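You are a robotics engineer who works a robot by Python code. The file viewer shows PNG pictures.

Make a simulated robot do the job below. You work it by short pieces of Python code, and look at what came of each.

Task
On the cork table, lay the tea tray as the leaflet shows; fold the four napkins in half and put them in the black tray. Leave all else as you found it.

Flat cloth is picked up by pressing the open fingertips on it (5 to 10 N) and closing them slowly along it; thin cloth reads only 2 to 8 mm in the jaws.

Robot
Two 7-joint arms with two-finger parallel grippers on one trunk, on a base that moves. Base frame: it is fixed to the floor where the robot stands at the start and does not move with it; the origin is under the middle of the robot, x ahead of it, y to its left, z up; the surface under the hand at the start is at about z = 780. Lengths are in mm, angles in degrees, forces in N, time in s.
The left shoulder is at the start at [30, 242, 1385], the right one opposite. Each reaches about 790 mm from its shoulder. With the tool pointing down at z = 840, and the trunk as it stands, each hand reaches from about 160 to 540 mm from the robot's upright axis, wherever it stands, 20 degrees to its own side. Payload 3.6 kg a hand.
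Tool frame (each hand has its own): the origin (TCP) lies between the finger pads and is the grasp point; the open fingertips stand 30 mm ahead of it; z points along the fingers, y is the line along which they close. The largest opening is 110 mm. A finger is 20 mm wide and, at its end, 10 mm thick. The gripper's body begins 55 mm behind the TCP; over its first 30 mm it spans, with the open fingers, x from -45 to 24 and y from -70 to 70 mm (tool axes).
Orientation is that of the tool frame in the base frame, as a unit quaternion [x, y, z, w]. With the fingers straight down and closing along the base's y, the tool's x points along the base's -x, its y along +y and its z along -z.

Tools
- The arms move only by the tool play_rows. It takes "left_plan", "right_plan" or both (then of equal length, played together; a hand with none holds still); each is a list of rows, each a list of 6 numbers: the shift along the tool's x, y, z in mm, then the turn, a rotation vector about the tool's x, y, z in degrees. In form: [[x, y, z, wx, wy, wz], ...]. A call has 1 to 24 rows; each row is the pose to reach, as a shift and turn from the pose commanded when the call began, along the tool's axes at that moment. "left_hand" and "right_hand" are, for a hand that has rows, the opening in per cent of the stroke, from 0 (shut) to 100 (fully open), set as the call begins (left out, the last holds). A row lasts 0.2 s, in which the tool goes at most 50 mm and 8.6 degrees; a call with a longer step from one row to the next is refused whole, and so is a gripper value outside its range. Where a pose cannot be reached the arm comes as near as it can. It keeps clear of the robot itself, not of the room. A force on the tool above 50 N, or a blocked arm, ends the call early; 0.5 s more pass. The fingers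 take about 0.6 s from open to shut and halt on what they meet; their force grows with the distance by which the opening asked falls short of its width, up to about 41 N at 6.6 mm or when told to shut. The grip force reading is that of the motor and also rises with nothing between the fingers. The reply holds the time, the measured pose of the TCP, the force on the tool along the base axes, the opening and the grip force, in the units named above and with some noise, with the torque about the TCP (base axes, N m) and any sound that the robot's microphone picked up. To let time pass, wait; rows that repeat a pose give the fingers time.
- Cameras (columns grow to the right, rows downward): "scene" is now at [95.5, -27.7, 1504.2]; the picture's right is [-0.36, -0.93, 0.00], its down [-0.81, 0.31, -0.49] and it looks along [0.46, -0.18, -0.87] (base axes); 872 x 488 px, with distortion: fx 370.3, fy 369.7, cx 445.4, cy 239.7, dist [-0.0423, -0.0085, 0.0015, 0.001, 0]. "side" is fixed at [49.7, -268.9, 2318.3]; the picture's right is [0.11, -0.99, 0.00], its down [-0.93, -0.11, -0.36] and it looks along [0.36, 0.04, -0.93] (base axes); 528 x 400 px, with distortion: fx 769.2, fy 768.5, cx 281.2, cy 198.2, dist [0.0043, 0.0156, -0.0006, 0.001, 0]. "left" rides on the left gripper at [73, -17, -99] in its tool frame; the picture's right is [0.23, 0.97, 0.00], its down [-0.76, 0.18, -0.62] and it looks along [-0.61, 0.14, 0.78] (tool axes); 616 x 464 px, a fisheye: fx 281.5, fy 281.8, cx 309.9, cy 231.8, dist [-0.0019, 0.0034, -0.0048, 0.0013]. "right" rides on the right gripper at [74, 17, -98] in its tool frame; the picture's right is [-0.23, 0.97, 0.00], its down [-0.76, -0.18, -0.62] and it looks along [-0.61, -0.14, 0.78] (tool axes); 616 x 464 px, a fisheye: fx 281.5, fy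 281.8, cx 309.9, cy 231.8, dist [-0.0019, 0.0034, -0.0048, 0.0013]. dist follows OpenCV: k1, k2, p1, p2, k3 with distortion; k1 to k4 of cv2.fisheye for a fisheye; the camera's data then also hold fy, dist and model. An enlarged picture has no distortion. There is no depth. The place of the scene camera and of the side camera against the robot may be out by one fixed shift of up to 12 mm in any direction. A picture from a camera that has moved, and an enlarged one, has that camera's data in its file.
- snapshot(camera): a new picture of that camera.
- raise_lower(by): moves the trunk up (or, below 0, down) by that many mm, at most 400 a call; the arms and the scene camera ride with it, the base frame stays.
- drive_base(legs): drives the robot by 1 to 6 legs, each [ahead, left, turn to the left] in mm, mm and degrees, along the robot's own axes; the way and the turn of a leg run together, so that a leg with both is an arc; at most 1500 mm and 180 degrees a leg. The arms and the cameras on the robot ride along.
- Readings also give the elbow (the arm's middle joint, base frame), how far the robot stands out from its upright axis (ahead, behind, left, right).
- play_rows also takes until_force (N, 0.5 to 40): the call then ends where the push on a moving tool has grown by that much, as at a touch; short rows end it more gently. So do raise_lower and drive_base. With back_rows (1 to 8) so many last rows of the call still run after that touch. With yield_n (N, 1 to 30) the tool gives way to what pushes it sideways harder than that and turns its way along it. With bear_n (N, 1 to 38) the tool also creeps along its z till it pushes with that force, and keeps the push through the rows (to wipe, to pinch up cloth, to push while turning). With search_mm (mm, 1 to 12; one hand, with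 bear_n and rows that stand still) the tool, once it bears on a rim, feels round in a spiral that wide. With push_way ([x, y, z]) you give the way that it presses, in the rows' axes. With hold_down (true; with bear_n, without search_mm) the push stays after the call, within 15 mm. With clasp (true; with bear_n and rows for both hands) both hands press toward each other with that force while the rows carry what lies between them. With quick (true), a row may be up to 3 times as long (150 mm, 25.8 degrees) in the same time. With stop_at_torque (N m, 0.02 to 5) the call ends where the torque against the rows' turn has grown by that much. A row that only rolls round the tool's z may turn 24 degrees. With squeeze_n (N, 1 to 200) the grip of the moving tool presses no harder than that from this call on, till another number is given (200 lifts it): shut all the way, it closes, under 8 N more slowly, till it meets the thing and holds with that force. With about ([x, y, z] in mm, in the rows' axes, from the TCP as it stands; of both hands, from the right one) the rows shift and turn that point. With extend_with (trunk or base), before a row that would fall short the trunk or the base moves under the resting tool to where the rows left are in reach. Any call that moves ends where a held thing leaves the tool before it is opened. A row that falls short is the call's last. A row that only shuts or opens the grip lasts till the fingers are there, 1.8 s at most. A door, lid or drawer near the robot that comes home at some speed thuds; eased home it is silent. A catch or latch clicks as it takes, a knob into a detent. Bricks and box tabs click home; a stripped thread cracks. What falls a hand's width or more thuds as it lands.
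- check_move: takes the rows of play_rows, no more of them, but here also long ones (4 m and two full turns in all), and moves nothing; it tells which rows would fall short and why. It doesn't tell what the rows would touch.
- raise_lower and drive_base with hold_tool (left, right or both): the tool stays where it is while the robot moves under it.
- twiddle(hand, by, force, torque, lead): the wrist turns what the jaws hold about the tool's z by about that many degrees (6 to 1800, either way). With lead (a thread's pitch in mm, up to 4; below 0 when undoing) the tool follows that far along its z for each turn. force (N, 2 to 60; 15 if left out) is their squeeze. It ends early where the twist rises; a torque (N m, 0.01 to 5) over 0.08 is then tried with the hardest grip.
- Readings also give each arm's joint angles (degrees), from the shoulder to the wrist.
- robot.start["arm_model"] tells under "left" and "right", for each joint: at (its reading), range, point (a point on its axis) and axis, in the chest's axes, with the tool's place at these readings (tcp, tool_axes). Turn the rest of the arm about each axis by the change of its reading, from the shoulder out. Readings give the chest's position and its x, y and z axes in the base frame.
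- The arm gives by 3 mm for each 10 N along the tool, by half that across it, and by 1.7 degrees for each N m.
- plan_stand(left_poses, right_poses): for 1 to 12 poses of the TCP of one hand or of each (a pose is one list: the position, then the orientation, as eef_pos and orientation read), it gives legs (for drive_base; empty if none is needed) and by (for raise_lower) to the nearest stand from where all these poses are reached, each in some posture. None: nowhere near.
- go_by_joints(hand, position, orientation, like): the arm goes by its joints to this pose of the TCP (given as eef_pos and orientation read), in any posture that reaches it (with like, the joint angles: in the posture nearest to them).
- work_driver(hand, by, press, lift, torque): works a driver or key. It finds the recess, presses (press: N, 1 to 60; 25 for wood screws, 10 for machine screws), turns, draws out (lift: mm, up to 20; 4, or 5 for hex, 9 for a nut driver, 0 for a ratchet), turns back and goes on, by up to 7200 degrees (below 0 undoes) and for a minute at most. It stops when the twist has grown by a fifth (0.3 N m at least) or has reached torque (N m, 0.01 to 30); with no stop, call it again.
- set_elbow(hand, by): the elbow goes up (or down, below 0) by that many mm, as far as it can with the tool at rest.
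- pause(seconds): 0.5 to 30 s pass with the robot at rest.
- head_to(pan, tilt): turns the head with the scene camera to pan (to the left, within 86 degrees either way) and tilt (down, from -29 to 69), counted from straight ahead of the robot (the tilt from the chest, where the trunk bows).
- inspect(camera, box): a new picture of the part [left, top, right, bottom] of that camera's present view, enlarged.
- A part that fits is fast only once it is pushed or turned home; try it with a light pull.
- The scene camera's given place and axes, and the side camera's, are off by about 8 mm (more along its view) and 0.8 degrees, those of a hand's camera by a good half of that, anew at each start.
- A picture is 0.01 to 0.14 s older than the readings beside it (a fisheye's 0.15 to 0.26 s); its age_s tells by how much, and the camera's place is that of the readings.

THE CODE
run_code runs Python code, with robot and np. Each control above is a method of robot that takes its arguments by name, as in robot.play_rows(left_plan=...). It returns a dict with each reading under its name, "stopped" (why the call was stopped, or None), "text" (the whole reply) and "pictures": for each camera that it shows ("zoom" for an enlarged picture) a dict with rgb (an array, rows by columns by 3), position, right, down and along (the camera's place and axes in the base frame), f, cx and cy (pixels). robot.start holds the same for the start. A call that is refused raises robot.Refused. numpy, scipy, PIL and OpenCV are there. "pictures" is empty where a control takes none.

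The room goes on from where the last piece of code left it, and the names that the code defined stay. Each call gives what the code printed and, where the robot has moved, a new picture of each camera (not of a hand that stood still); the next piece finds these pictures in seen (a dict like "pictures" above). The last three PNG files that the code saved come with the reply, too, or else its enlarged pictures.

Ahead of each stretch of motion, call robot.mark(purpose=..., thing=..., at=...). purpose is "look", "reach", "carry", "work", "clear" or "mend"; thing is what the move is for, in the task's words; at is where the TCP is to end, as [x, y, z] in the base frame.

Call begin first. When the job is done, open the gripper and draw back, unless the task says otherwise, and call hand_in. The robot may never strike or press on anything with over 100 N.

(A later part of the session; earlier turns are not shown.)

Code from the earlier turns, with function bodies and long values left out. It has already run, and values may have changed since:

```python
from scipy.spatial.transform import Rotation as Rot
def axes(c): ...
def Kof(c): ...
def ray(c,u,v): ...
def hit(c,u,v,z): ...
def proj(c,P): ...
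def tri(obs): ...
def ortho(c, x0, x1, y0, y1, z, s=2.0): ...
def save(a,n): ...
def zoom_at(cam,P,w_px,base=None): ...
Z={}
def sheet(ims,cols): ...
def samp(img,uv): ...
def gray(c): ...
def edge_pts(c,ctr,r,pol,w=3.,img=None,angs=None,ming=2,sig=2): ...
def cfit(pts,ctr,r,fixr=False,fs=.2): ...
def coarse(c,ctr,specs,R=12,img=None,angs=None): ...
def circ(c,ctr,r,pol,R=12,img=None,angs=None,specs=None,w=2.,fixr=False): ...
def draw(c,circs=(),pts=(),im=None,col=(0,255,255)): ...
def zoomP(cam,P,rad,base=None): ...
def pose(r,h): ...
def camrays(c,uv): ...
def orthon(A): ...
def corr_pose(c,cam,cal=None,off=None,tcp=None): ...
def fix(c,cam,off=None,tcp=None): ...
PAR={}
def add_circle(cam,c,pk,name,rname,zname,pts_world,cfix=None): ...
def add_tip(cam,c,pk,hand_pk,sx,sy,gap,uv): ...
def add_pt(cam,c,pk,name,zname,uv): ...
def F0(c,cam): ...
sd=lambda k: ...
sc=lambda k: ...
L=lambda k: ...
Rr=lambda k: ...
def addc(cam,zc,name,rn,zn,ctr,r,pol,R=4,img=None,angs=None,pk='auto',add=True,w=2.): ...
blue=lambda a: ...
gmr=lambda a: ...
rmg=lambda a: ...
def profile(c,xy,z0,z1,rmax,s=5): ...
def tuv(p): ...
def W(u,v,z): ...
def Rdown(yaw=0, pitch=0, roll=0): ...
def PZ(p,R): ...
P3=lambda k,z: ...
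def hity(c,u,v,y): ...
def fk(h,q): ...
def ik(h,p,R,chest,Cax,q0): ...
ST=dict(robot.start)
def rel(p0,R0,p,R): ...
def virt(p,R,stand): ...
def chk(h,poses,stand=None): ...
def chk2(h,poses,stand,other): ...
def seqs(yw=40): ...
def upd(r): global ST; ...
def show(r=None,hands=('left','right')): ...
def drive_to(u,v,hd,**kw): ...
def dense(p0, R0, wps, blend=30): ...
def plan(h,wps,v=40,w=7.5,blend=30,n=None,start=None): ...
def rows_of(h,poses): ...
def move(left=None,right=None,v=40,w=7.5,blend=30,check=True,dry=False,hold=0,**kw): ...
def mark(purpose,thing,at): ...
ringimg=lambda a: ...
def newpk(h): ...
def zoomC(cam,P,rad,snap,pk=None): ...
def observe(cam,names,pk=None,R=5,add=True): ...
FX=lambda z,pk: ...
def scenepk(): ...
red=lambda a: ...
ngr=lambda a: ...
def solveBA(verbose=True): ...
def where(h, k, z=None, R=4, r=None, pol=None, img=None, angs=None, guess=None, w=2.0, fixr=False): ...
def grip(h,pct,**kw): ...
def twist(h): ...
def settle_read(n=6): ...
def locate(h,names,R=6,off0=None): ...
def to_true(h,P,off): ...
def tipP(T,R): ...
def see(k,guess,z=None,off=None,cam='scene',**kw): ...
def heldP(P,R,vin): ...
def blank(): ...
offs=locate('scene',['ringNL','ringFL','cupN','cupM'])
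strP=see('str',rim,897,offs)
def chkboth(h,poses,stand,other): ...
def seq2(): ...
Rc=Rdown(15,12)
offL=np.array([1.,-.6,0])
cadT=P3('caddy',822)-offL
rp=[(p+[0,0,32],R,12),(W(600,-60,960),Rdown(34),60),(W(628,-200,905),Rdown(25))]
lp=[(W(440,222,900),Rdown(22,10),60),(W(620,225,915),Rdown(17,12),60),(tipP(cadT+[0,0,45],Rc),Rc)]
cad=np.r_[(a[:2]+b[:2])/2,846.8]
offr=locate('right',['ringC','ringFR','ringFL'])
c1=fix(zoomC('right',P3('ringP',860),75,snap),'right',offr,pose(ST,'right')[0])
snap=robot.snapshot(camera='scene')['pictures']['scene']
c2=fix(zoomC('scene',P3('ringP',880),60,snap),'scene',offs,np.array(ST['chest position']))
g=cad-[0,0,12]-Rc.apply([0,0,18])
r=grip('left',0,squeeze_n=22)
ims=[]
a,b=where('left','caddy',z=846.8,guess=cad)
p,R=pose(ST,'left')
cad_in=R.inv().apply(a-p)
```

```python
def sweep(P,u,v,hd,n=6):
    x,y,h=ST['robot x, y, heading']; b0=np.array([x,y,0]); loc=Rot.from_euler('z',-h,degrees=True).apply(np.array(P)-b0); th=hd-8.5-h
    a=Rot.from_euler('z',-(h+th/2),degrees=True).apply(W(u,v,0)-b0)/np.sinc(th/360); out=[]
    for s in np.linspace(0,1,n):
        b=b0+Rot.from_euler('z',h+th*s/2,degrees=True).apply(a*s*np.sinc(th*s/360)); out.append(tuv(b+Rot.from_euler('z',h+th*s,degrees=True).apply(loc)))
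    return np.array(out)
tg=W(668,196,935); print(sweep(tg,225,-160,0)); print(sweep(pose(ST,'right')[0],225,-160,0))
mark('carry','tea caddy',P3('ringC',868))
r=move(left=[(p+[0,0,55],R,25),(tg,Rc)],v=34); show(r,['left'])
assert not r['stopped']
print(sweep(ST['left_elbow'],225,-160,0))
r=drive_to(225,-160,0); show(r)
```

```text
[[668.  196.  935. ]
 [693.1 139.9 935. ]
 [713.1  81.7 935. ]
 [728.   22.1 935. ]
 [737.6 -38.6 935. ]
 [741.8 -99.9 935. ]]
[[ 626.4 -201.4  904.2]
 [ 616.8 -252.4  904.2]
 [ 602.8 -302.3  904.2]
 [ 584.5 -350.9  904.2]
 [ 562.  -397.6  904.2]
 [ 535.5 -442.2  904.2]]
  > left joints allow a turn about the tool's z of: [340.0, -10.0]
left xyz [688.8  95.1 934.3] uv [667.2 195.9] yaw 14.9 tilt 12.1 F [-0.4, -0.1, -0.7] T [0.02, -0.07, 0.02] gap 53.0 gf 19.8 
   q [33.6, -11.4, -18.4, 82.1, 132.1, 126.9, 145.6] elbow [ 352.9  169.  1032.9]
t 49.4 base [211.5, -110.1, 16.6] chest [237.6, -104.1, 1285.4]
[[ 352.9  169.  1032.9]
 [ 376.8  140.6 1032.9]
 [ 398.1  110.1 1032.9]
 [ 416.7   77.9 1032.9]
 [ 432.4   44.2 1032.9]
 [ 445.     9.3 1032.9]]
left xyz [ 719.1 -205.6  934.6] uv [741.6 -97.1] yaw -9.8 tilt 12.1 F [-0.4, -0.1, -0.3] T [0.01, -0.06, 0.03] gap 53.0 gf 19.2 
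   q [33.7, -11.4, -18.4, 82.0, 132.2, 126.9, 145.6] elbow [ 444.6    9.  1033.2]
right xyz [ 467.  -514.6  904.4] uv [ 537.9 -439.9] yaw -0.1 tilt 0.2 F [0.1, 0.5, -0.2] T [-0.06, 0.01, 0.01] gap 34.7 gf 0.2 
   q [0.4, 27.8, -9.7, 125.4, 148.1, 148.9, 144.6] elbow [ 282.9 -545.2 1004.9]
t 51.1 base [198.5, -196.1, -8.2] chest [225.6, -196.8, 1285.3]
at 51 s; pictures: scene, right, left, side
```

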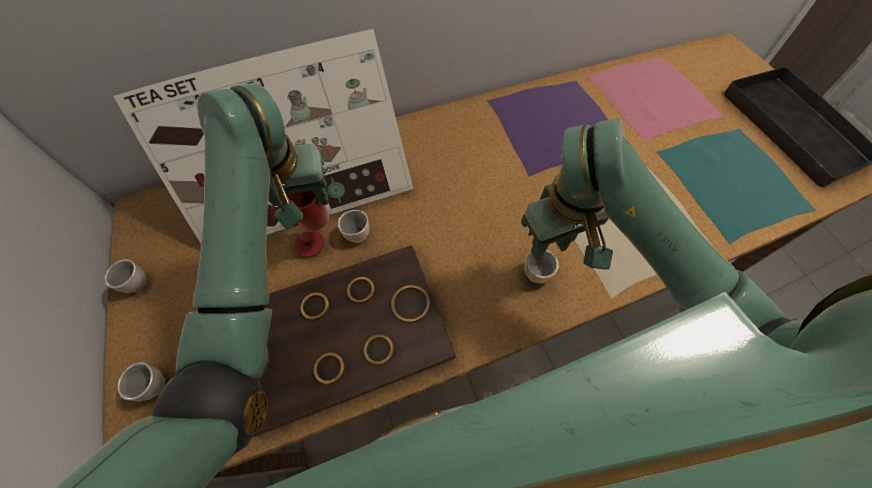

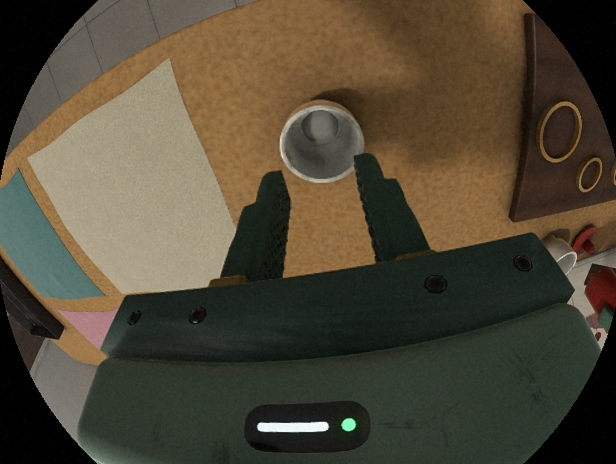

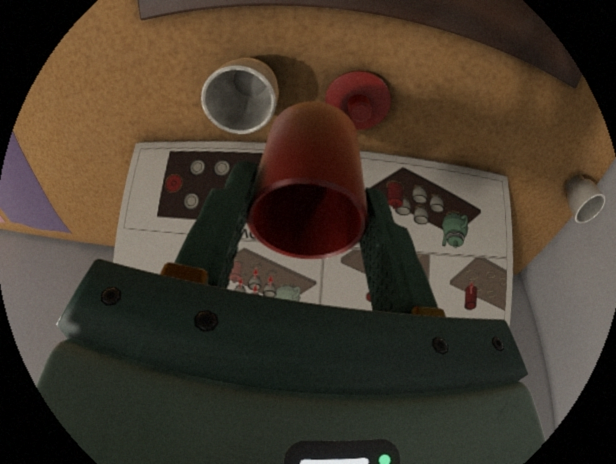

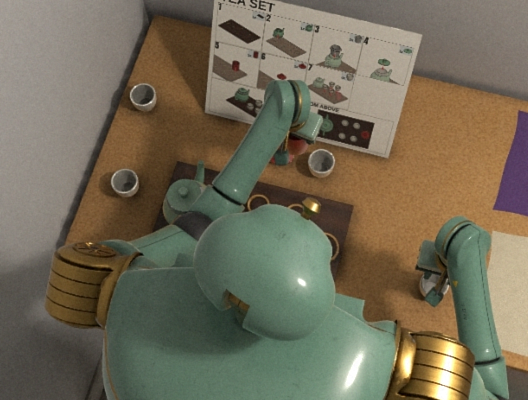

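```python
p,R=pose(ST,'left'); Rp=Rdown(-32,12.1); cad_in=np.array([-2.6,-.2,6.1])
hov=heldP(P3('ringC',878.5),Rp,cad_in)
q,e,pts=ik('left',hov-[0,0,15],Rp,np.array(ST['chest position']),np.array(ST['chest axes']),np.array(ST['left_joint angles'])); print(q,tuv(pts[3]),tuv(pts[5]))
mark('carry','tea caddy',hov-[0,0,15])
r=move(left=[(hov+W(35,20,30),Rdown(-29,12.1),40),(hov,Rp)],v=36); show(r,['left'])
ims=[]; off=locate('left',['ringFR','ringNR','ringFL','ringC'])
p,R=pose(ST,'left'); e=p+R.apply(cad_in); a,b=where('left','caddy',z=e[2],guess=e)
rim=to_true('left',a,off); print('rim true',rim,'ring',PAR['ringC'])
snap=robot.snapshot(camera='left')['pictures']['left']; c=fix(zoomC('left',e-[0,0,50],50,snap),'left',off,p)
save(sheet(ims[:4],4),'a.png'); save(draw(c,[(rim,26.7),(rim-[0,0,68.5],26.7),(P3('ringC',800),28.1)]),'b.png')
```

```text
[  8.2 -11.  -42.1  99.6 130.6 121.2 146.7] [313.7   1.5 983.6] [ 524.2 -184.  1054.6]
  > left joints allow a turn about the tool's z of: [350.0, 0.0]
left xyz [ 520.8 -286.4  883.6] uv [ 557.4 -206.3] yaw -31.9 tilt 12.1 F [-0.1, 0.0, -0.5] T [0.0, -0.04, 0.01] gap 53.0 gf 20.0 
   q [15.9, -4.7, -50.2, 101.8, 136.9, 126.9, 154.1] elbow [352.1  31.5 985.1]
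t 53.2 base [198.6, -196.2, -8.2] chest [225.5, -198.1, 1285.1]
   ringFR [-3.4 -0.8] r 22.88/23.31 90;   ringNR [-1.5 -0.7] r 23.05/23.31 89;   ringFL [-4.  -2.4] r 22.74/23.31 90;   ringC [-2.  0.] r 31.87/32.22 57;
 off [ 0.55 -0.09  1.55  0.34 -0.44  0.07] rms 0.12
left caddy at [ 523.9 -289.2  878.2] r 23.54 (23.75) n 82 | by size [ 524.6 -289.6  877.5] | from TCP [ 3.1 -2.8 -5.4]
rim true [ 524.5 -289.2  879.7] ring [ 524.2 -288. ]
at 53 s; pictures: scene, left, side, a.png, b.png
```

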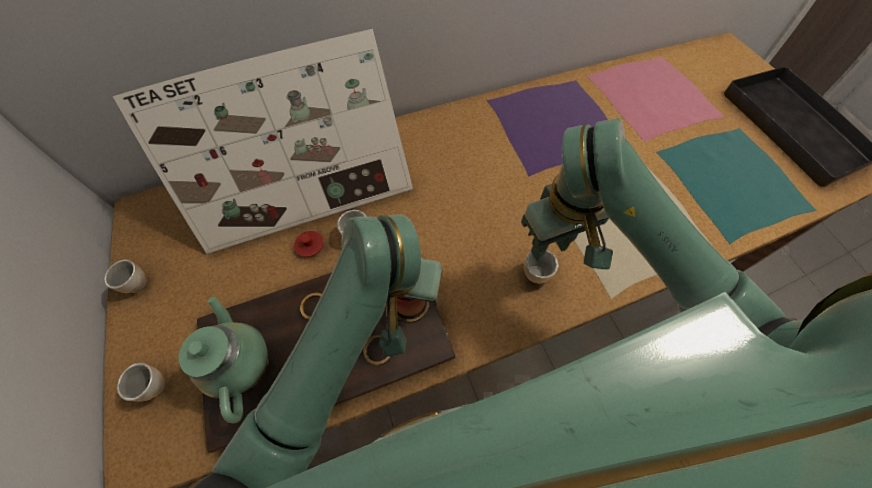

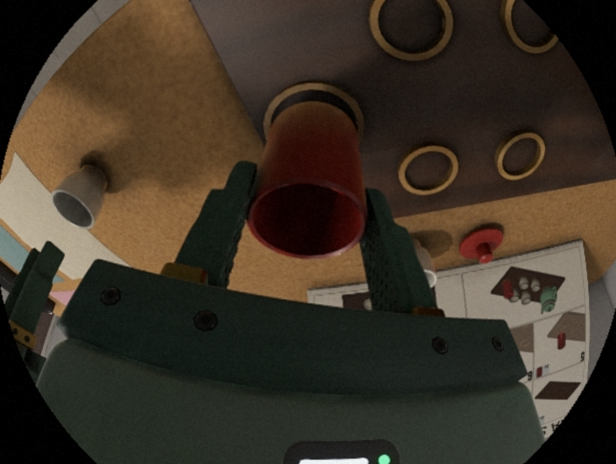

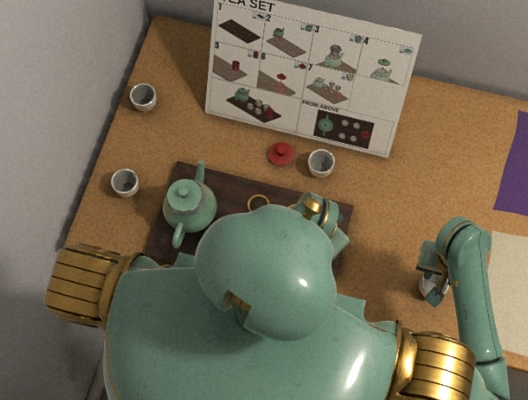

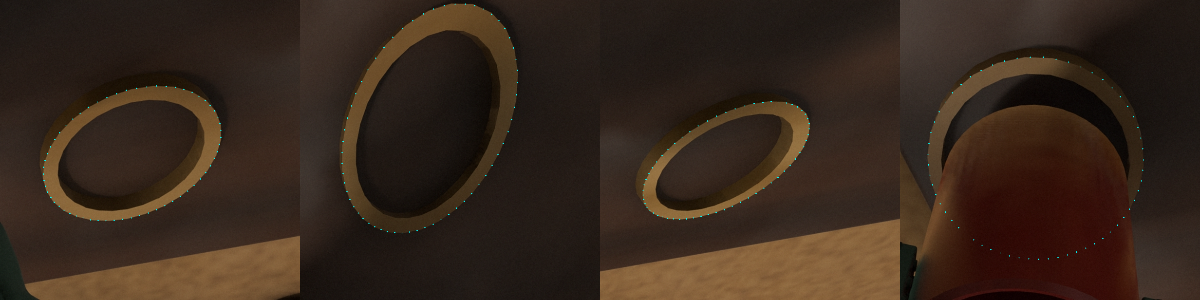

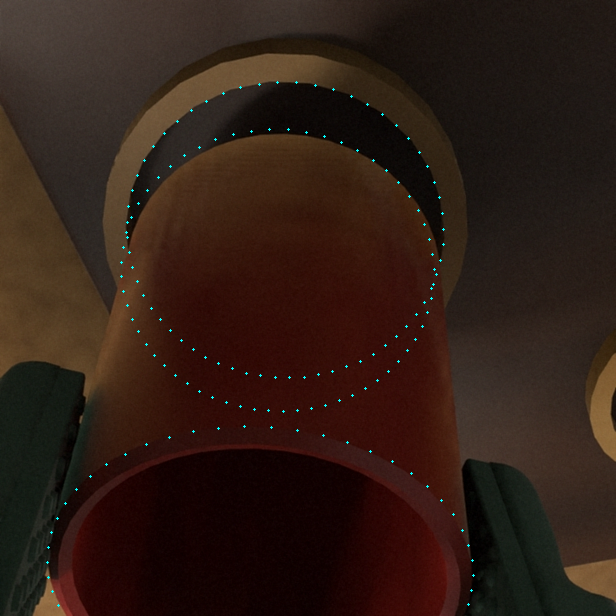

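```python
d=np.array([-.6,1.3,0])
mark('carry','tea caddy',p+d-[0,0,16])
r=move(left=[(p+d-[0,0,4],R),(p+d-[0,0,19],R)],v=4,blend=3,until_force=3); show(r,['left'])
ims=[]; off=locate('left',['ringFR','ringNR','ringFL'])
p,R=pose(ST,'left'); e=p+R.apply(cad_in); a,b=where('left','caddy',z=e[2],guess=e)
rim=to_true('left',a,off); print('rim true',rim,'ring',PAR['ringC'])
snap=robot.snapshot(camera='left')['pictures']['left']; c=fix(zoomC('left',e-[0,0,50],50,snap),'left',off,p); save(c['rgb'],'b.png')
```

```text
STOPPED: stopped in row 6 (left hand): the force on the tool changed by as much as was asked; the commanded pose now lies on the row's line, as far along as the tool got
  > left joints allow a turn about the tool's z of: [350.0, 0.0]
  > stopped in row 6 (left hand): the force on the tool changed by as much as was asked; the commanded pose now lies on the row's line, as far along as the tool got
left xyz [ 520.6 -284.7  869.6] uv [ 557.  -204.6] yaw -31.9 tilt 12.1 F [-0.3, 0.2, -0.2] T [-0.02, -0.04, 0.02] gap 53.0 gf 19.9 
   q [13.7, -5.3, -48.7, 100.2, 137.4, 122.8, 154.5] elbow [341.5  28.8 982.8]
t 54.9 base [198.6, -196.2, -8.2] chest [225.3, -198.0, 1285.1]
   ringFR [-1.9 -0.2] r 23.13/23.31 90;   ringNR [-1.2 -0. ] r 23.24/23.31 90;   ringFL [-2.4 -1. ] r 23.01/23.31 90;
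 off [ 0.84 -0.35  0.25  0.28 -0.26  0.06] rms 0.09
left caddy at [ 523.8 -287.7  864.2] r 23.52 (23.75) n 87 | by size [ 524.5 -288.1  863.4] | from TCP [ 3.2 -3.  -5.4]
rim true [ 524.6 -288.   864.4] ring [ 524.2 -288. ]
at 55 s; pictures: scene, left, side, b.png
```

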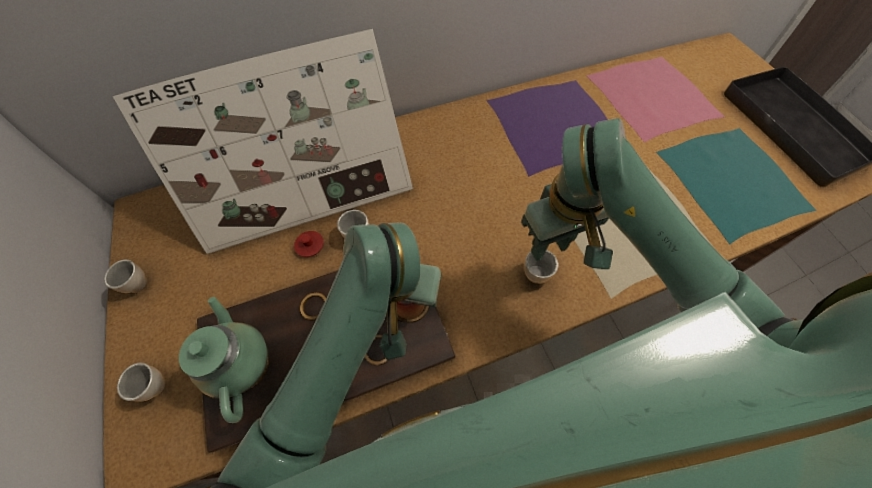

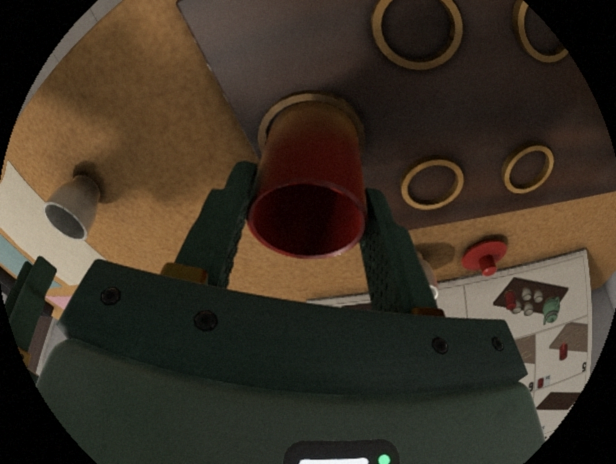

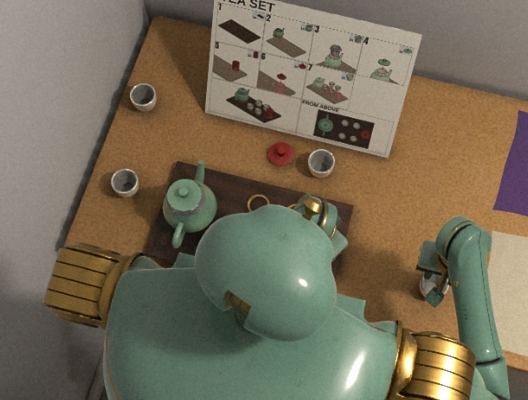

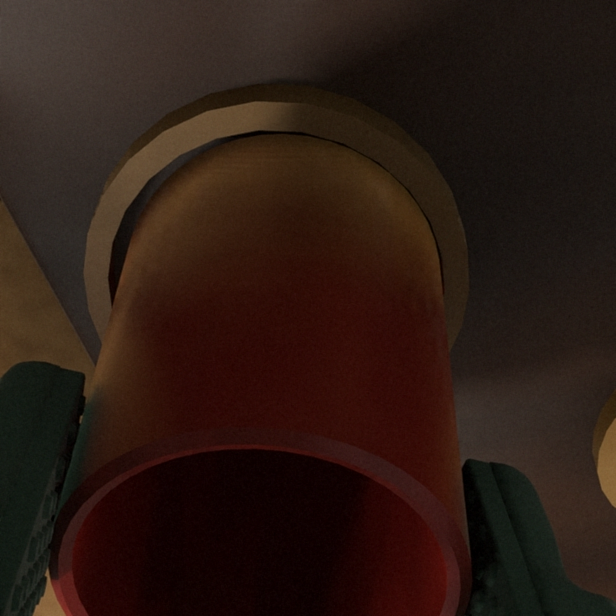

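```python
Rl=Rdown(-15,5); rlT=P3('rlid',794)
path=[(p+[0,0,44],R,15),(W(690,-110,905),Rdown(-20,7),50),(tipP(rlT+[0,0,30],Rl),Rl)]
move(left=path,dry=True)
mark('clear','tea caddy',p+[0,0,44])
r=grip('left',62)
mark('reach','caddy lid',tipP(rlT,Rl))
r=move(left=path,v=42); show(r,['left'])
ims=[]; a,b=where('left','rlid',guess=rlT,r=27.9); save(sheet(ims,1),'a.png')
offs=locate('scene',['ringNL','ringNR','cupN','cupR']); ims=[]
cadP=see('caddy',rim,863.7,offs); lidP=see('glid',strP,899,offs,pol=0); save(sheet(ims,2),'b.png')
```

```text
9 every row is in reach
  > left joints allow a turn about the tool's z of: [330.0, -30.0]
left xyz [ 728.5 -176.5  853.3] uv [746.6 -66.9] yaw -15.3 tilt 5.0 F [-0.4, -0.1, 0.3] T [0.01, -0.08, 0.0] gap 68.0 gf 0.1 
   q [35.3, -9.2, -14.4, 64.9, 143.1, 112.6, 144.7] elbow [ 453.4   23.4 1035.8]
t 57.5 base [198.6, -196.2, -8.2] chest [225.4, -198.1, 1285.4]
left rlid at [ 731.3 -175.6  787.5] r 27.47 (27.90) n 83 | by size [ 732.6 -175.8  785.2] | from TCP [  2.8   0.9 -65.8]
   ringNL [ 2.1 -1. ] r 23.30/23.31 90;   ringNR [ 2.1 -0.9] r 23.26/23.31 90;   cupN [ 2.  -1.4] r 27.75/27.82 75;   cupR [ 2.1 -0.7] r 27.81/27.82 79;
 off [-1.98  0.44  0.73  0.04  0.03  0.02] rms 0.12
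scene caddy [ 525.5 -287.2  863.7] r 23.75 (23.75) n 90
scene glid [566.4  -4.1 899. ] r 33.99 (33.80) n 42
at 57 s; pictures: scene, left, side, a.png, b.png
```

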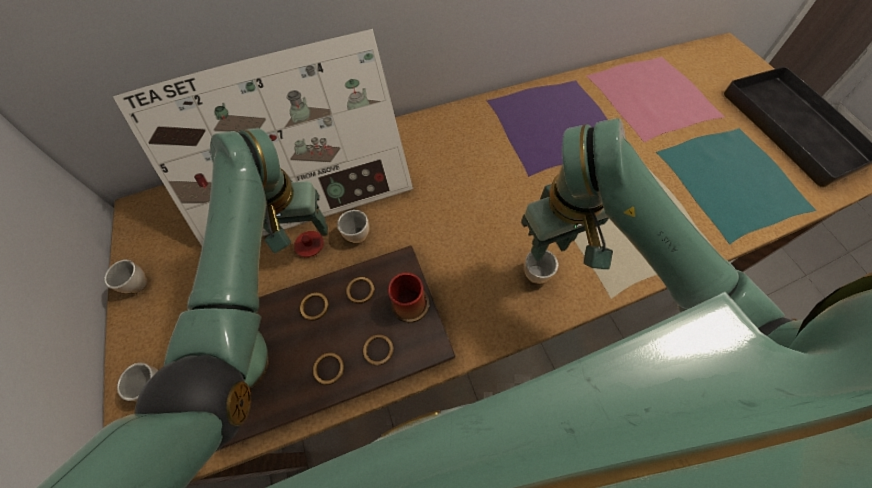

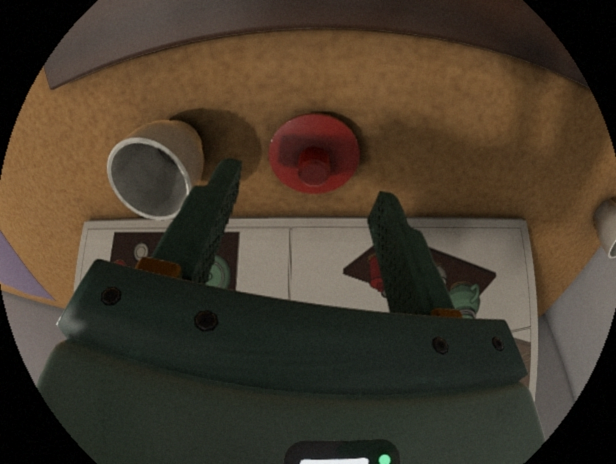

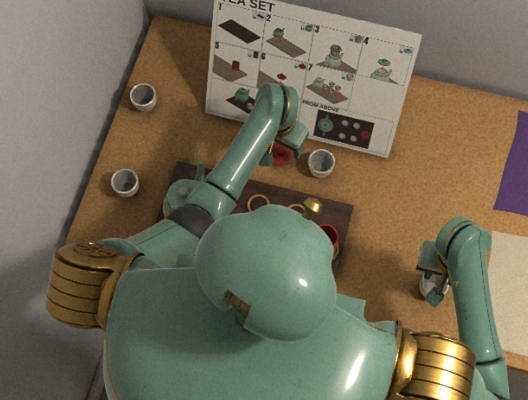

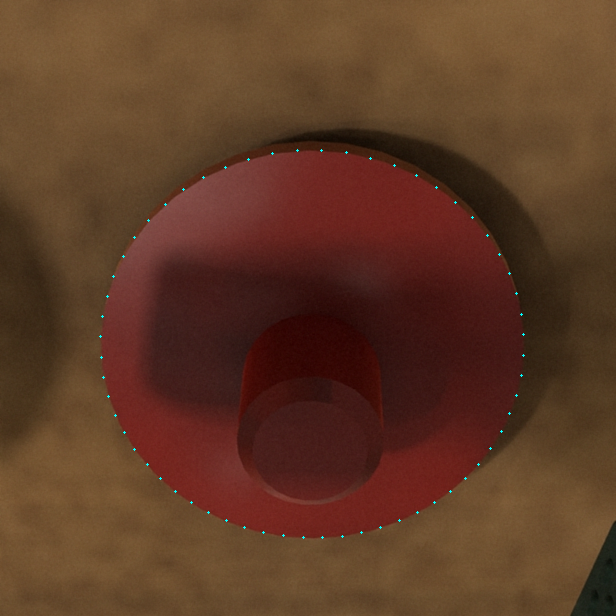

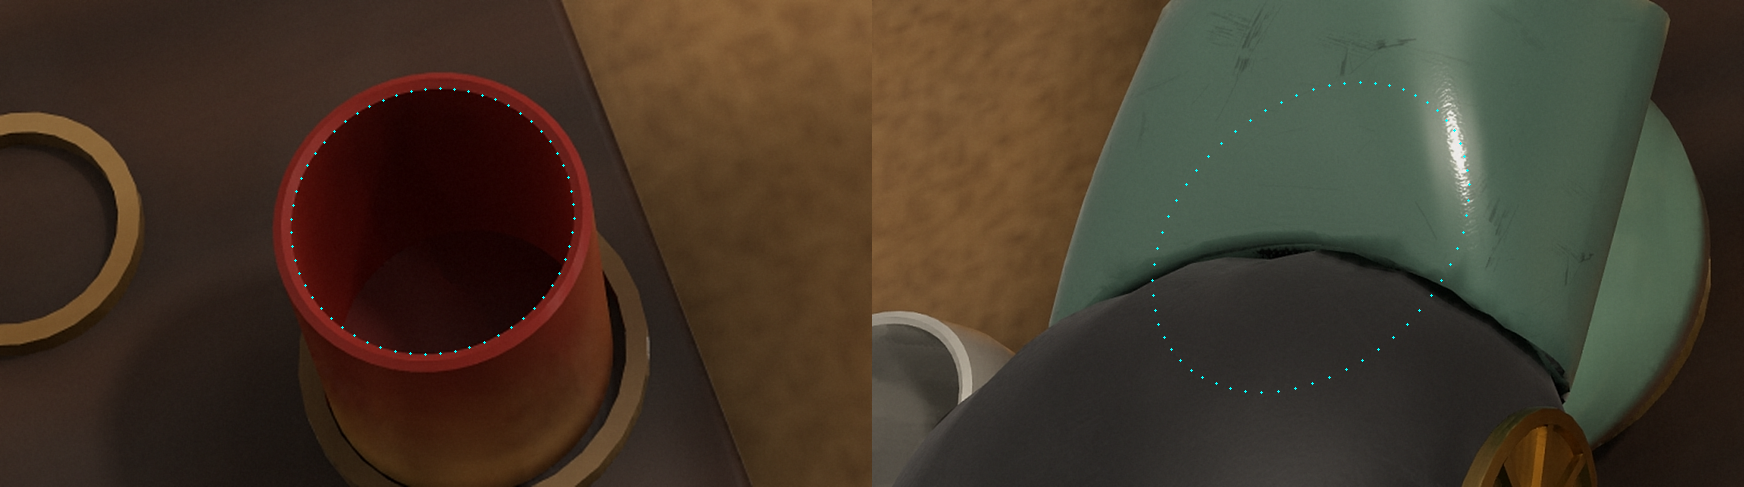

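```python
g=tipP([731.8,-175.7,794.3],Rl)
mark('reach','caddy lid',g)
r=move(left=[(g+[0,0,14],Rl),(g,Rl)],v=18,blend=8,left_hand=32)
r=grip('left',0,squeeze_n=20); show(r,['left'])
assert 12<ST['left_finger_gap']<20
ims=[]; an=list(range(90,230,3))+list(range(-50,0,3))
a,b=where('left','rlid',z=787,r=27.6,guess=[731.8,-175.7],angs=an); 
p,R=pose(ST,'left'); rl_in=R.inv().apply(a-p); print(rl_in)
Rp=Rdown(-32,5); hov=heldP(np.r_[cadP[:2],881]-np.array([.8,-.3,.5]),Rp,rl_in)
mark('carry','caddy lid',hov-[0,0,15])
r=move(left=[(p+[0,0,50],R,30),(hov+W(70,50,8),Rdown(-27,5),50),(hov,Rp)],v=38); show(r,['left'])
off=locate('left',['ringFR','ringNR','ringFL'])
p,R=pose(ST,'left'); e=p+R.apply(rl_in); a,b=where('left','rlid',z=e[2],r=27.6,guess=e,angs=[x-17 for x in an],pol=0)
rim=to_true('left',a,off); print('lid true',rim,'caddy',cadP)
snap=robot.snapshot(camera='left')['pictures']['left']; c=fix(zoomC('left',e-[0,0,25],45,snap),'left',off,p)
save(sheet([ims[0],ims[-1],draw(c,[(cadP,26.7),(np.r_[cadP[:2],800],26.7),(rim,27.7)])],3),'b.png')
```

```text
> left joints allow a turn about the tool's z of: [330.0, -20.0]
left xyz [ 728.4 -174.6  824.6] uv [746.2 -65. ] yaw -14.9 tilt 5.3 F [-0.3, -0.3, 0.5] T [0.01, -0.06, 0.01] gap 16.7 gf 19.5 
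   q [34.6, -10.9, -11.3, 59.6, 143.3, 104.3, 147.3] elbow [ 450.6   14.8 1035.1]
t 60.1 base [198.6, -196.2, -8.2] chest [225.4, -198.1, 1285.4]
left rlid at [ 730.6 -175.9  787. ] r 27.99 (27.60) n 49 | by size [ 729.5 -175.6  788.7] | from TCP [  2.2  -1.3 -37.6]
[ 1.  -0.5 37.7]
  > left joints allow a turn about the tool's z of: [340.0, 0.0]
left xyz [ 524.2 -285.2  919.5] uv [ 560.6 -204.6] yaw -31.9 tilt 4.6 F [0.0, 0.0, -0.2] T [0.0, -0.01, 0.01] gap 16.7 gf 19.7 
   q [23.4, -6.7, -50.3, 100.9, 128.1, 150.0, 140.7] elbow [ 389.3   20.9 1000. ]
t 62.4 base [198.6, -196.2, -8.2] chest [225.6, -198.1, 1285.0]
   ringFR [-3.3 -0.6] r 23.07/23.31 90;   ringNR [-2.4 -0.3] r 23.24/23.31 90;   ringFL [-3.4 -1.4] r 23.03/23.31 90;
 off [ 1.62 -0.03  0.89  0.14 -0.39  0.13] rms 0.10
left rlid at [ 525.3 -285.7  881.9] r 28.05 (27.60) n 40 | by size [ 524.1 -285.1  883.9] | from TCP [  1.1  -0.5 -37.6]
lid true [ 527.2 -285.6  882.8] caddy [ 525.5 -287.2  863.7]
at 62 s; pictures: scene, left, side, b.png
```

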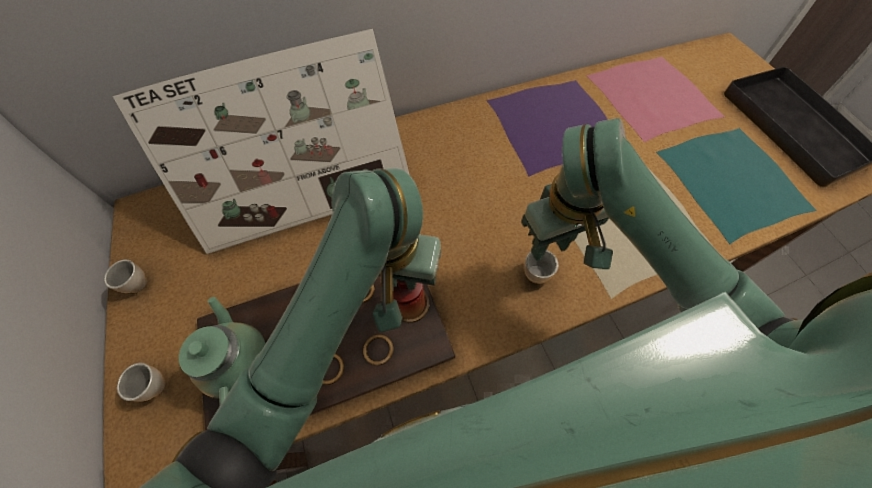

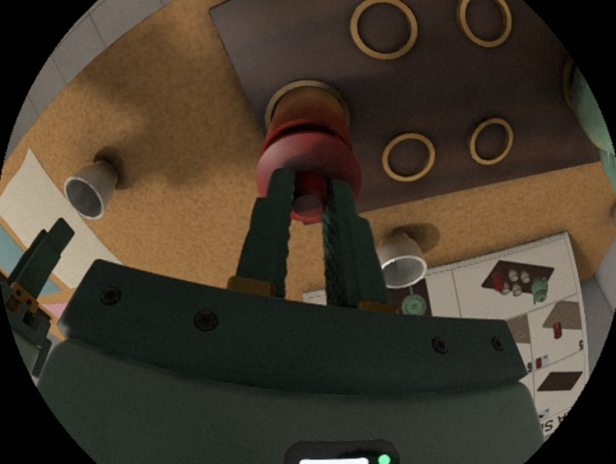

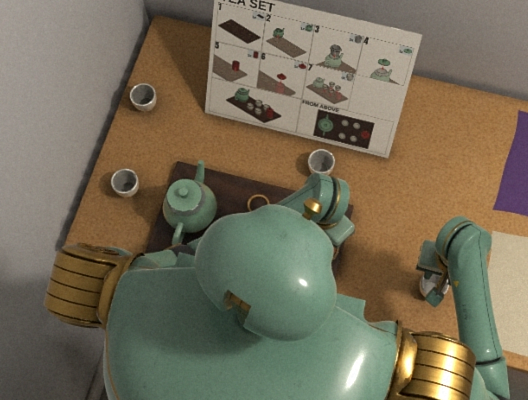

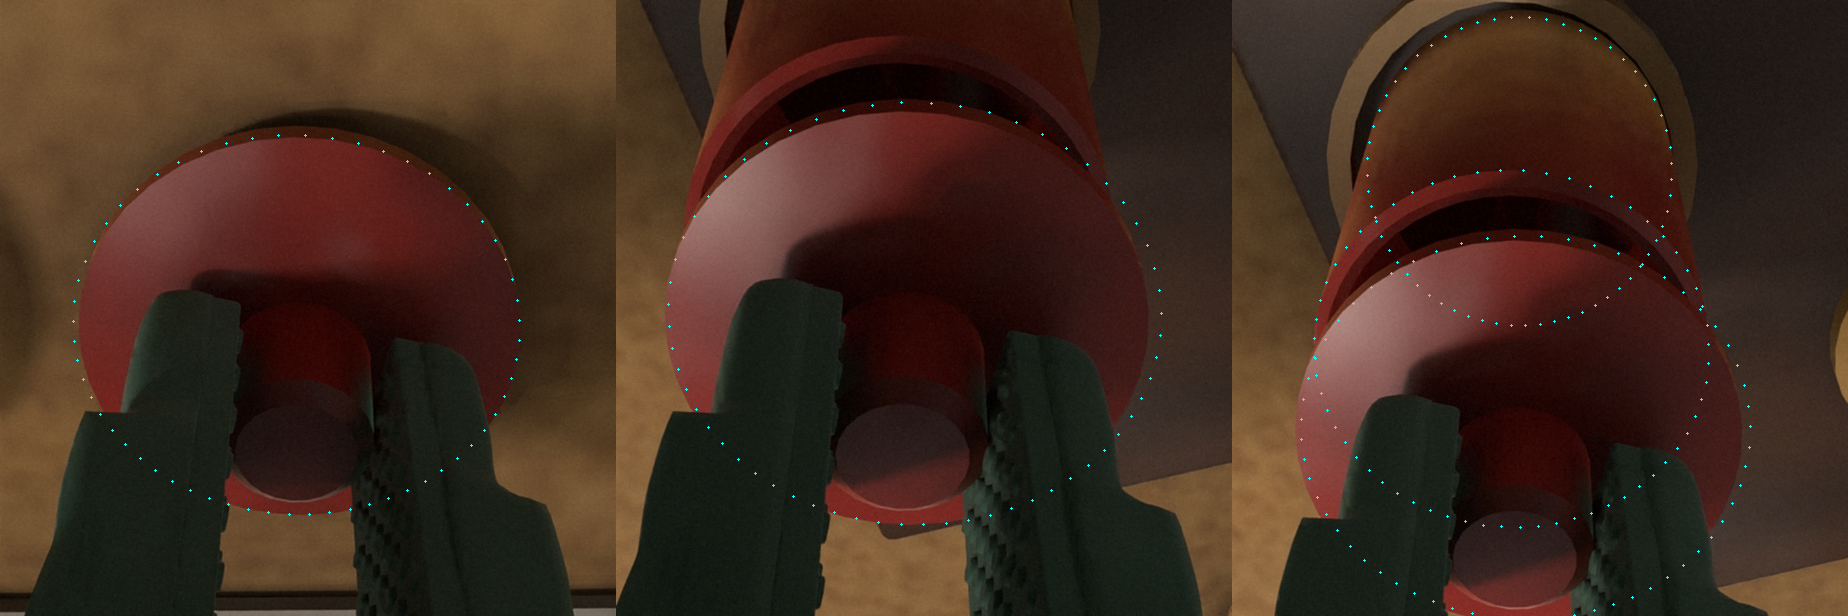

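```python
d=np.array([-1.4,-.7,0])
mark('carry','caddy lid',p+d-[0,0,17])
r=move(left=[(p+d-[0,0,4],R),(p+d-[0,0,20],R)],v=4,blend=3,until_force=3); show(r,['left'])
ims=[]; off=locate('left',['ringFR','ringNR','ringFL'])
p,R=pose(ST,'left'); e=p+R.apply(rl_in); print(to_true('left',e,off))
snap=robot.snapshot(camera='left')['pictures']['left']; c=fix(zoomC('left',e-[0,0,25],45,snap),'left',off,p)
snap=robot.snapshot(camera='right')['pictures']['right']; c2=fix(zoomC('right',np.r_[cadP[:2],850],45,snap),'right')
save(sheet([c['rgb'],profile(c2,cadP[:2],790,900,50,5)],2),'b.png')
```

```text
STOPPED: stopped in row 5 (left hand): the force on the tool changed by as much as was asked; the commanded pose now lies on the row's line, as far along as the tool got
  > left joints allow a turn about the tool's z of: [340.0, 0.0]
  > stopped in row 5 (left hand): the force on the tool changed by as much as was asked; the commanded pose now lies on the row's line, as far along as the tool got
left xyz [ 523.3 -286.1  909.3] uv [ 559.8 -205.6] yaw -31.9 tilt 4.6 F [-0.2, 0.2, -0.7] T [-0.02, -0.05, 0.0] gap 16.7 gf 19.7 
   q [21.2, -7.8, -48.9, 99.7, 128.1, 146.5, 141.1] elbow [378.9  15.  996.9]
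t 63.9 base [198.6, -196.3, -8.2] chest [225.5, -198.1, 1284.8]
   ringFR [-1.2  0. ] r 23.15/23.31 90;   ringNR [-0.5  0.2] r 23.29/23.31 90;   ringFL [-1.3 -0.5] r 23.10/23.31 90;
 off [-0.06 -0.41  0.49  0.1  -0.33  0.06] rms 0.08
[ 524.6 -288.3  872.2]
at 64 s; pictures: scene, left, side, b.png
```

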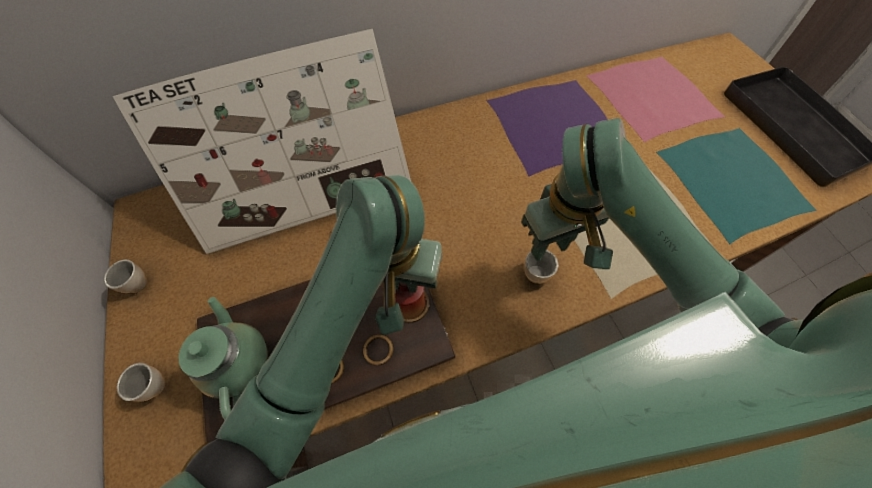

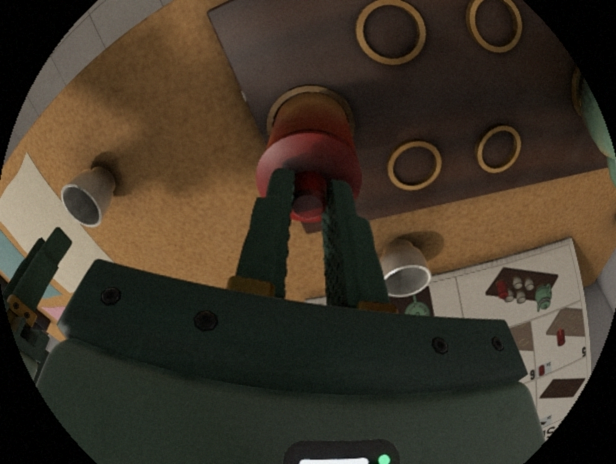

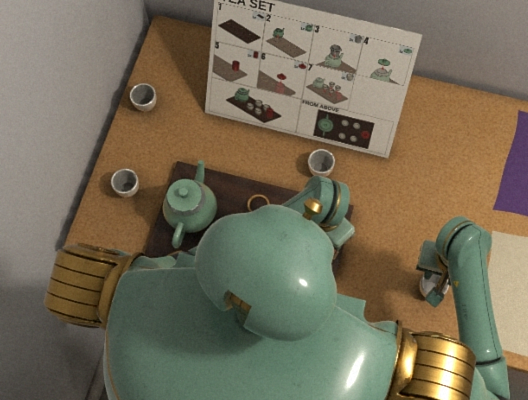

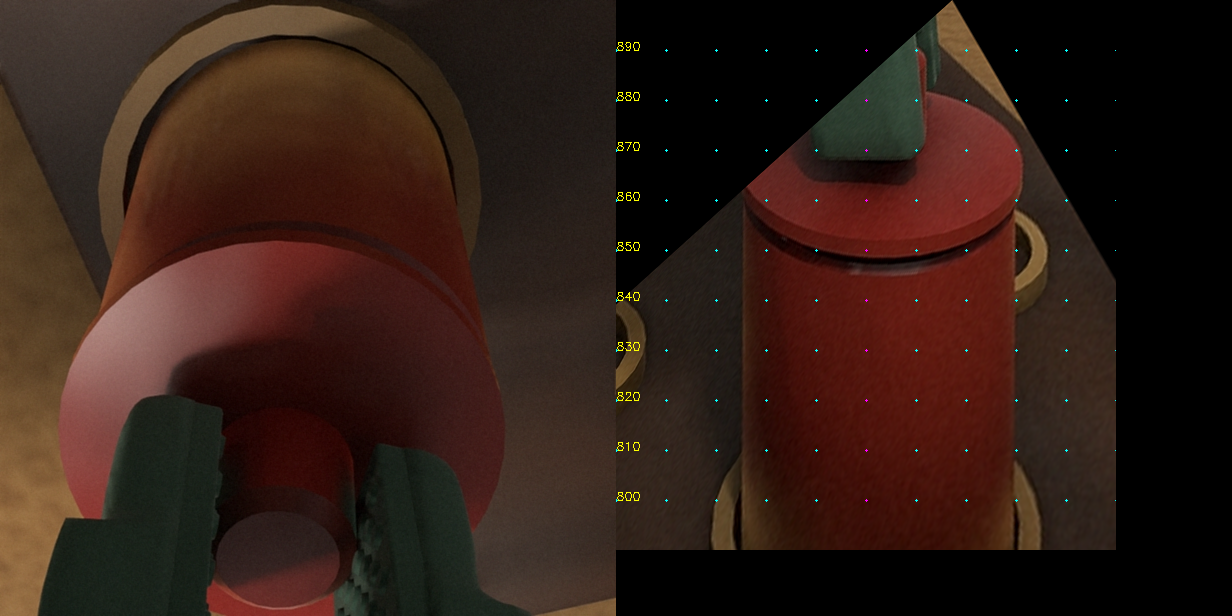

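```python
ims=[]; offr=locate('right',['ringNR','ringFR','cupR']); offs=locate('scene',['cupN','cupR','cupF','cupM'])
lid=to_true('left',e,off); out=[]
for cam,o_,t_ in [('left',off,pose(ST,'left')[0]),('right',offr,pose(ST,'right')[0]),('scene',offs,np.array(ST['chest position']))]:
    snap=robot.snapshot(camera=cam)['pictures'][cam]; c=fix(zoomC(cam,np.r_[cadP[:2],858],36,snap),cam,o_,t_); Z['lid',cam]=c
    pr_=profile(c,cadP[:2],815,905,36,8); out.append(pr_)
    dd=cadP[:2]-c['position'][:2]; dd/=np.linalg.norm(dd); print(cam,'picture right',np.round([dd[1],-dd[0]],2).tolist(),np.linalg.norm(cadP[:2]-c['position'][:2]))
save(sheet(out,3),'b.png')
```

```text
ringNR [ 1.5 -3.5] r 23.11/23.31 40;   ringFR [ 1.  -4.2] r 22.72/23.31 36;   cupR [ 1.6 -2.3] r 27.87/27.82 85;
 off [-1.77  1.91 -0.38  0.22 -0.2   0.07] rms 0.16
   cupN [ 1.9 -1.3] r 27.79/27.82 90;   cupR [ 2.1 -0.5] r 27.80/27.82 80;   cupF [ 1.6 -1.5] r 27.70/27.82 82;   cupM [0.8 4. ] r 27.46/27.82 36;
 off [-1.92 -2.93  0.49  0.29  0.05  0.09] rms 0.98
left picture right [-0.46, -0.89] 81.47768129131502
right picture right [0.85, -0.52] 241.3320583258001
scene picture right [-0.21, -0.98] 220.04219721473817
at 64 s; pictures: b.png
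```

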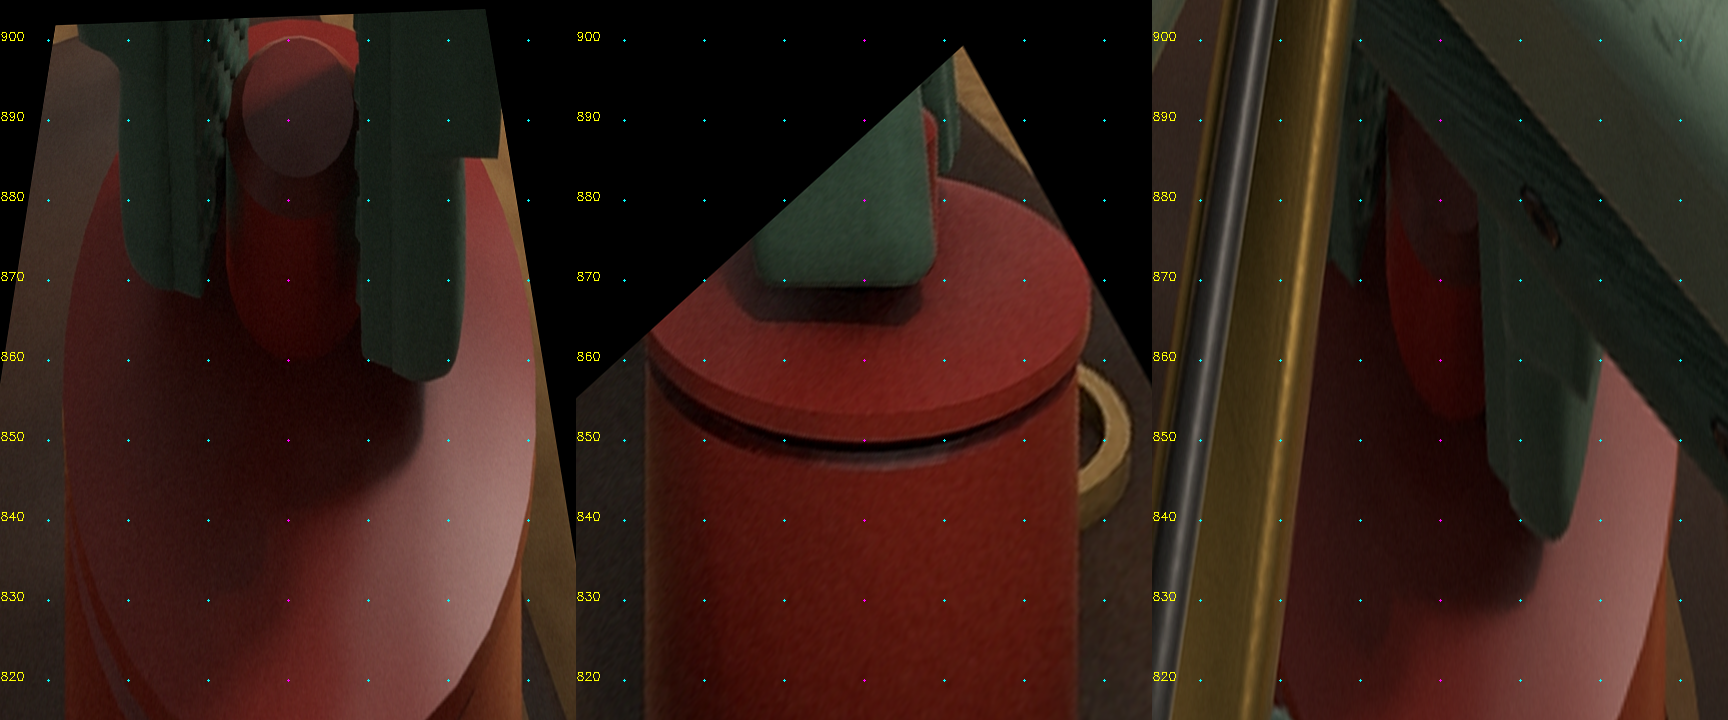

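```python
d=np.array([-.5,1.0,0])
mark('carry','caddy lid',p+d-[0,0,6])
r=upd(robot.play_rows(left_plan=rows_of('left',[(p+d,R),(p+d-[0,0,1.5],R),(p+d-[0,0,4],R),(p+d-[0,0,6.5],R),(p+d-[0,0,8.5],R)]),until_force=4)); show(r,['left'])
def lidview():
    global off
    ims.clear(); off=locate('left',['ringFR','ringNR','ringFL']); out=[]
    for cam,o_,t_ in [('left',off,pose(ST,'left')[0]),('right',offr,pose(ST,'right')[0])]:
        snap=robot.snapshot(camera=cam)['pictures'][cam]; c=fix(zoomC(cam,np.r_[cadP[:2],858],36,snap),cam,o_,t_); out.append(profile(c,cadP[:2],815,905,36,8))
    save(sheet(out,2),'b.png')
lidview()
```

```text
STOPPED: stopped in row 4 (left hand): the force on the tool changed by as much as was asked; the commanded pose now lies on the row's line, as far along as the tool got
  > left joints allow a turn about the tool's z of: [340.0, 0.0]
  > stopped in row 4 (left hand): the force on the tool changed by as much as was asked; the commanded pose now lies on the row's line, as far along as the tool got
left xyz [ 521.9 -285.1  908.3] uv [ 558.3 -204.8] yaw -31.9 tilt 4.6 F [-0.5, 0.0, -0.5] T [0.01, -0.06, 0.02] gap 16.7 gf 20.0 
   q [20.8, -7.8, -48.8, 99.9, 127.9, 146.3, 141.1] elbow [376.7  16.  996. ]
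t 65.2 base [198.6, -196.3, -8.2] chest [225.3, -198.0, 1285.3]
   ringFR [-2.4  0.2] r 23.12/23.31 90;   ringNR [-1.7  0.4] r 23.28/23.31 90;   ringFL [-2.7 -0.5] r 23.06/23.31 90;
 off [ 1.06 -0.72  0.41  0.18 -0.37  0.07] rms 0.09
at 65 s; pictures: scene, side, b.png
```

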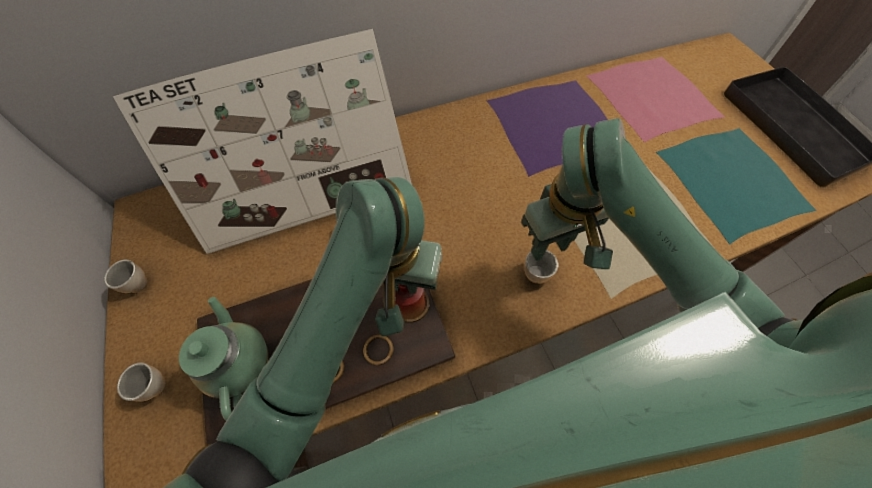

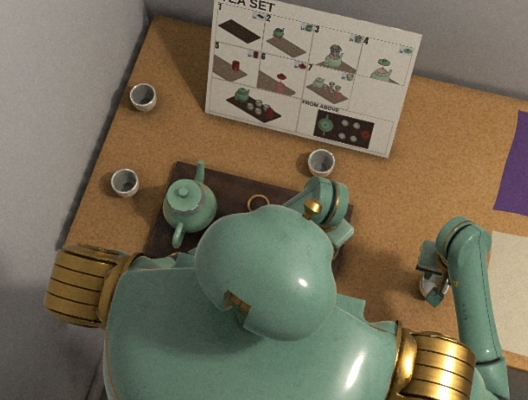

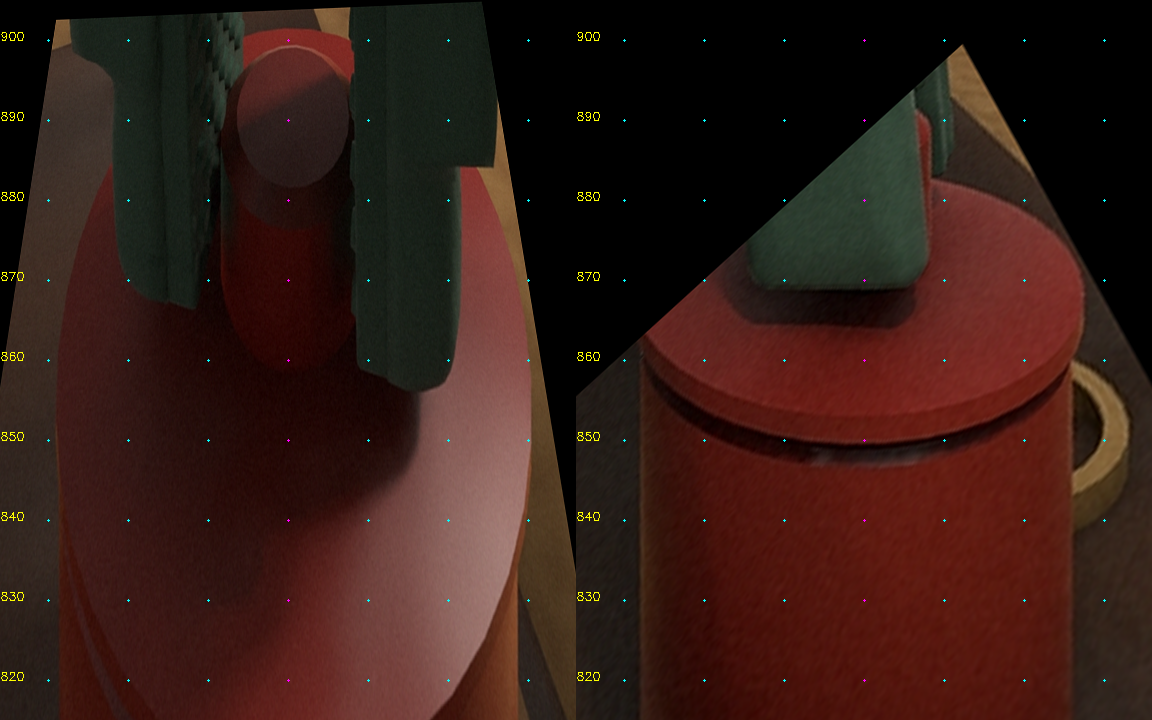

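```python
p,R=pose(ST,'left')
mark('work','caddy lid',p-[0,0,5])
r=upd(robot.play_rows(left_plan=rows_of('left',[(p-[0,0,z],R) for z in np.arange(1.5,14,1.5)]),until_force=22,squeeze_n=38)); show(r,['left'])
lidview()
```

```text
> left joints allow a turn about the tool's z of: [340.0, 0.0]
left xyz [ 522.5 -285.7  904.1] uv [ 559.  -205.3] yaw -31.9 tilt 5.0 F [-0.4, 1.2, 21.0] T [-0.05, -0.08, 0.01] gap 16.3 gf 40.7 
   q [21.4, -6.8, -49.8, 99.3, 131.5, 143.2, 144.5] elbow [380.2  20.4 995.8]
t 67.2 base [198.6, -196.2, -8.2] chest [223.9, -197.5, 1285.5]
   ringFR [-1.8 -0.5] r 23.08/23.31 90;   ringNR [-1.  -0.4] r 23.19/23.31 90;   ringFL [-2.2 -1.4] r 22.99/23.31 90;
 off [ 0.47 -0.34  0.78  0.3  -0.25  0.09] rms 0.09
at 67 s; pictures: scene, left, side, b.png
```

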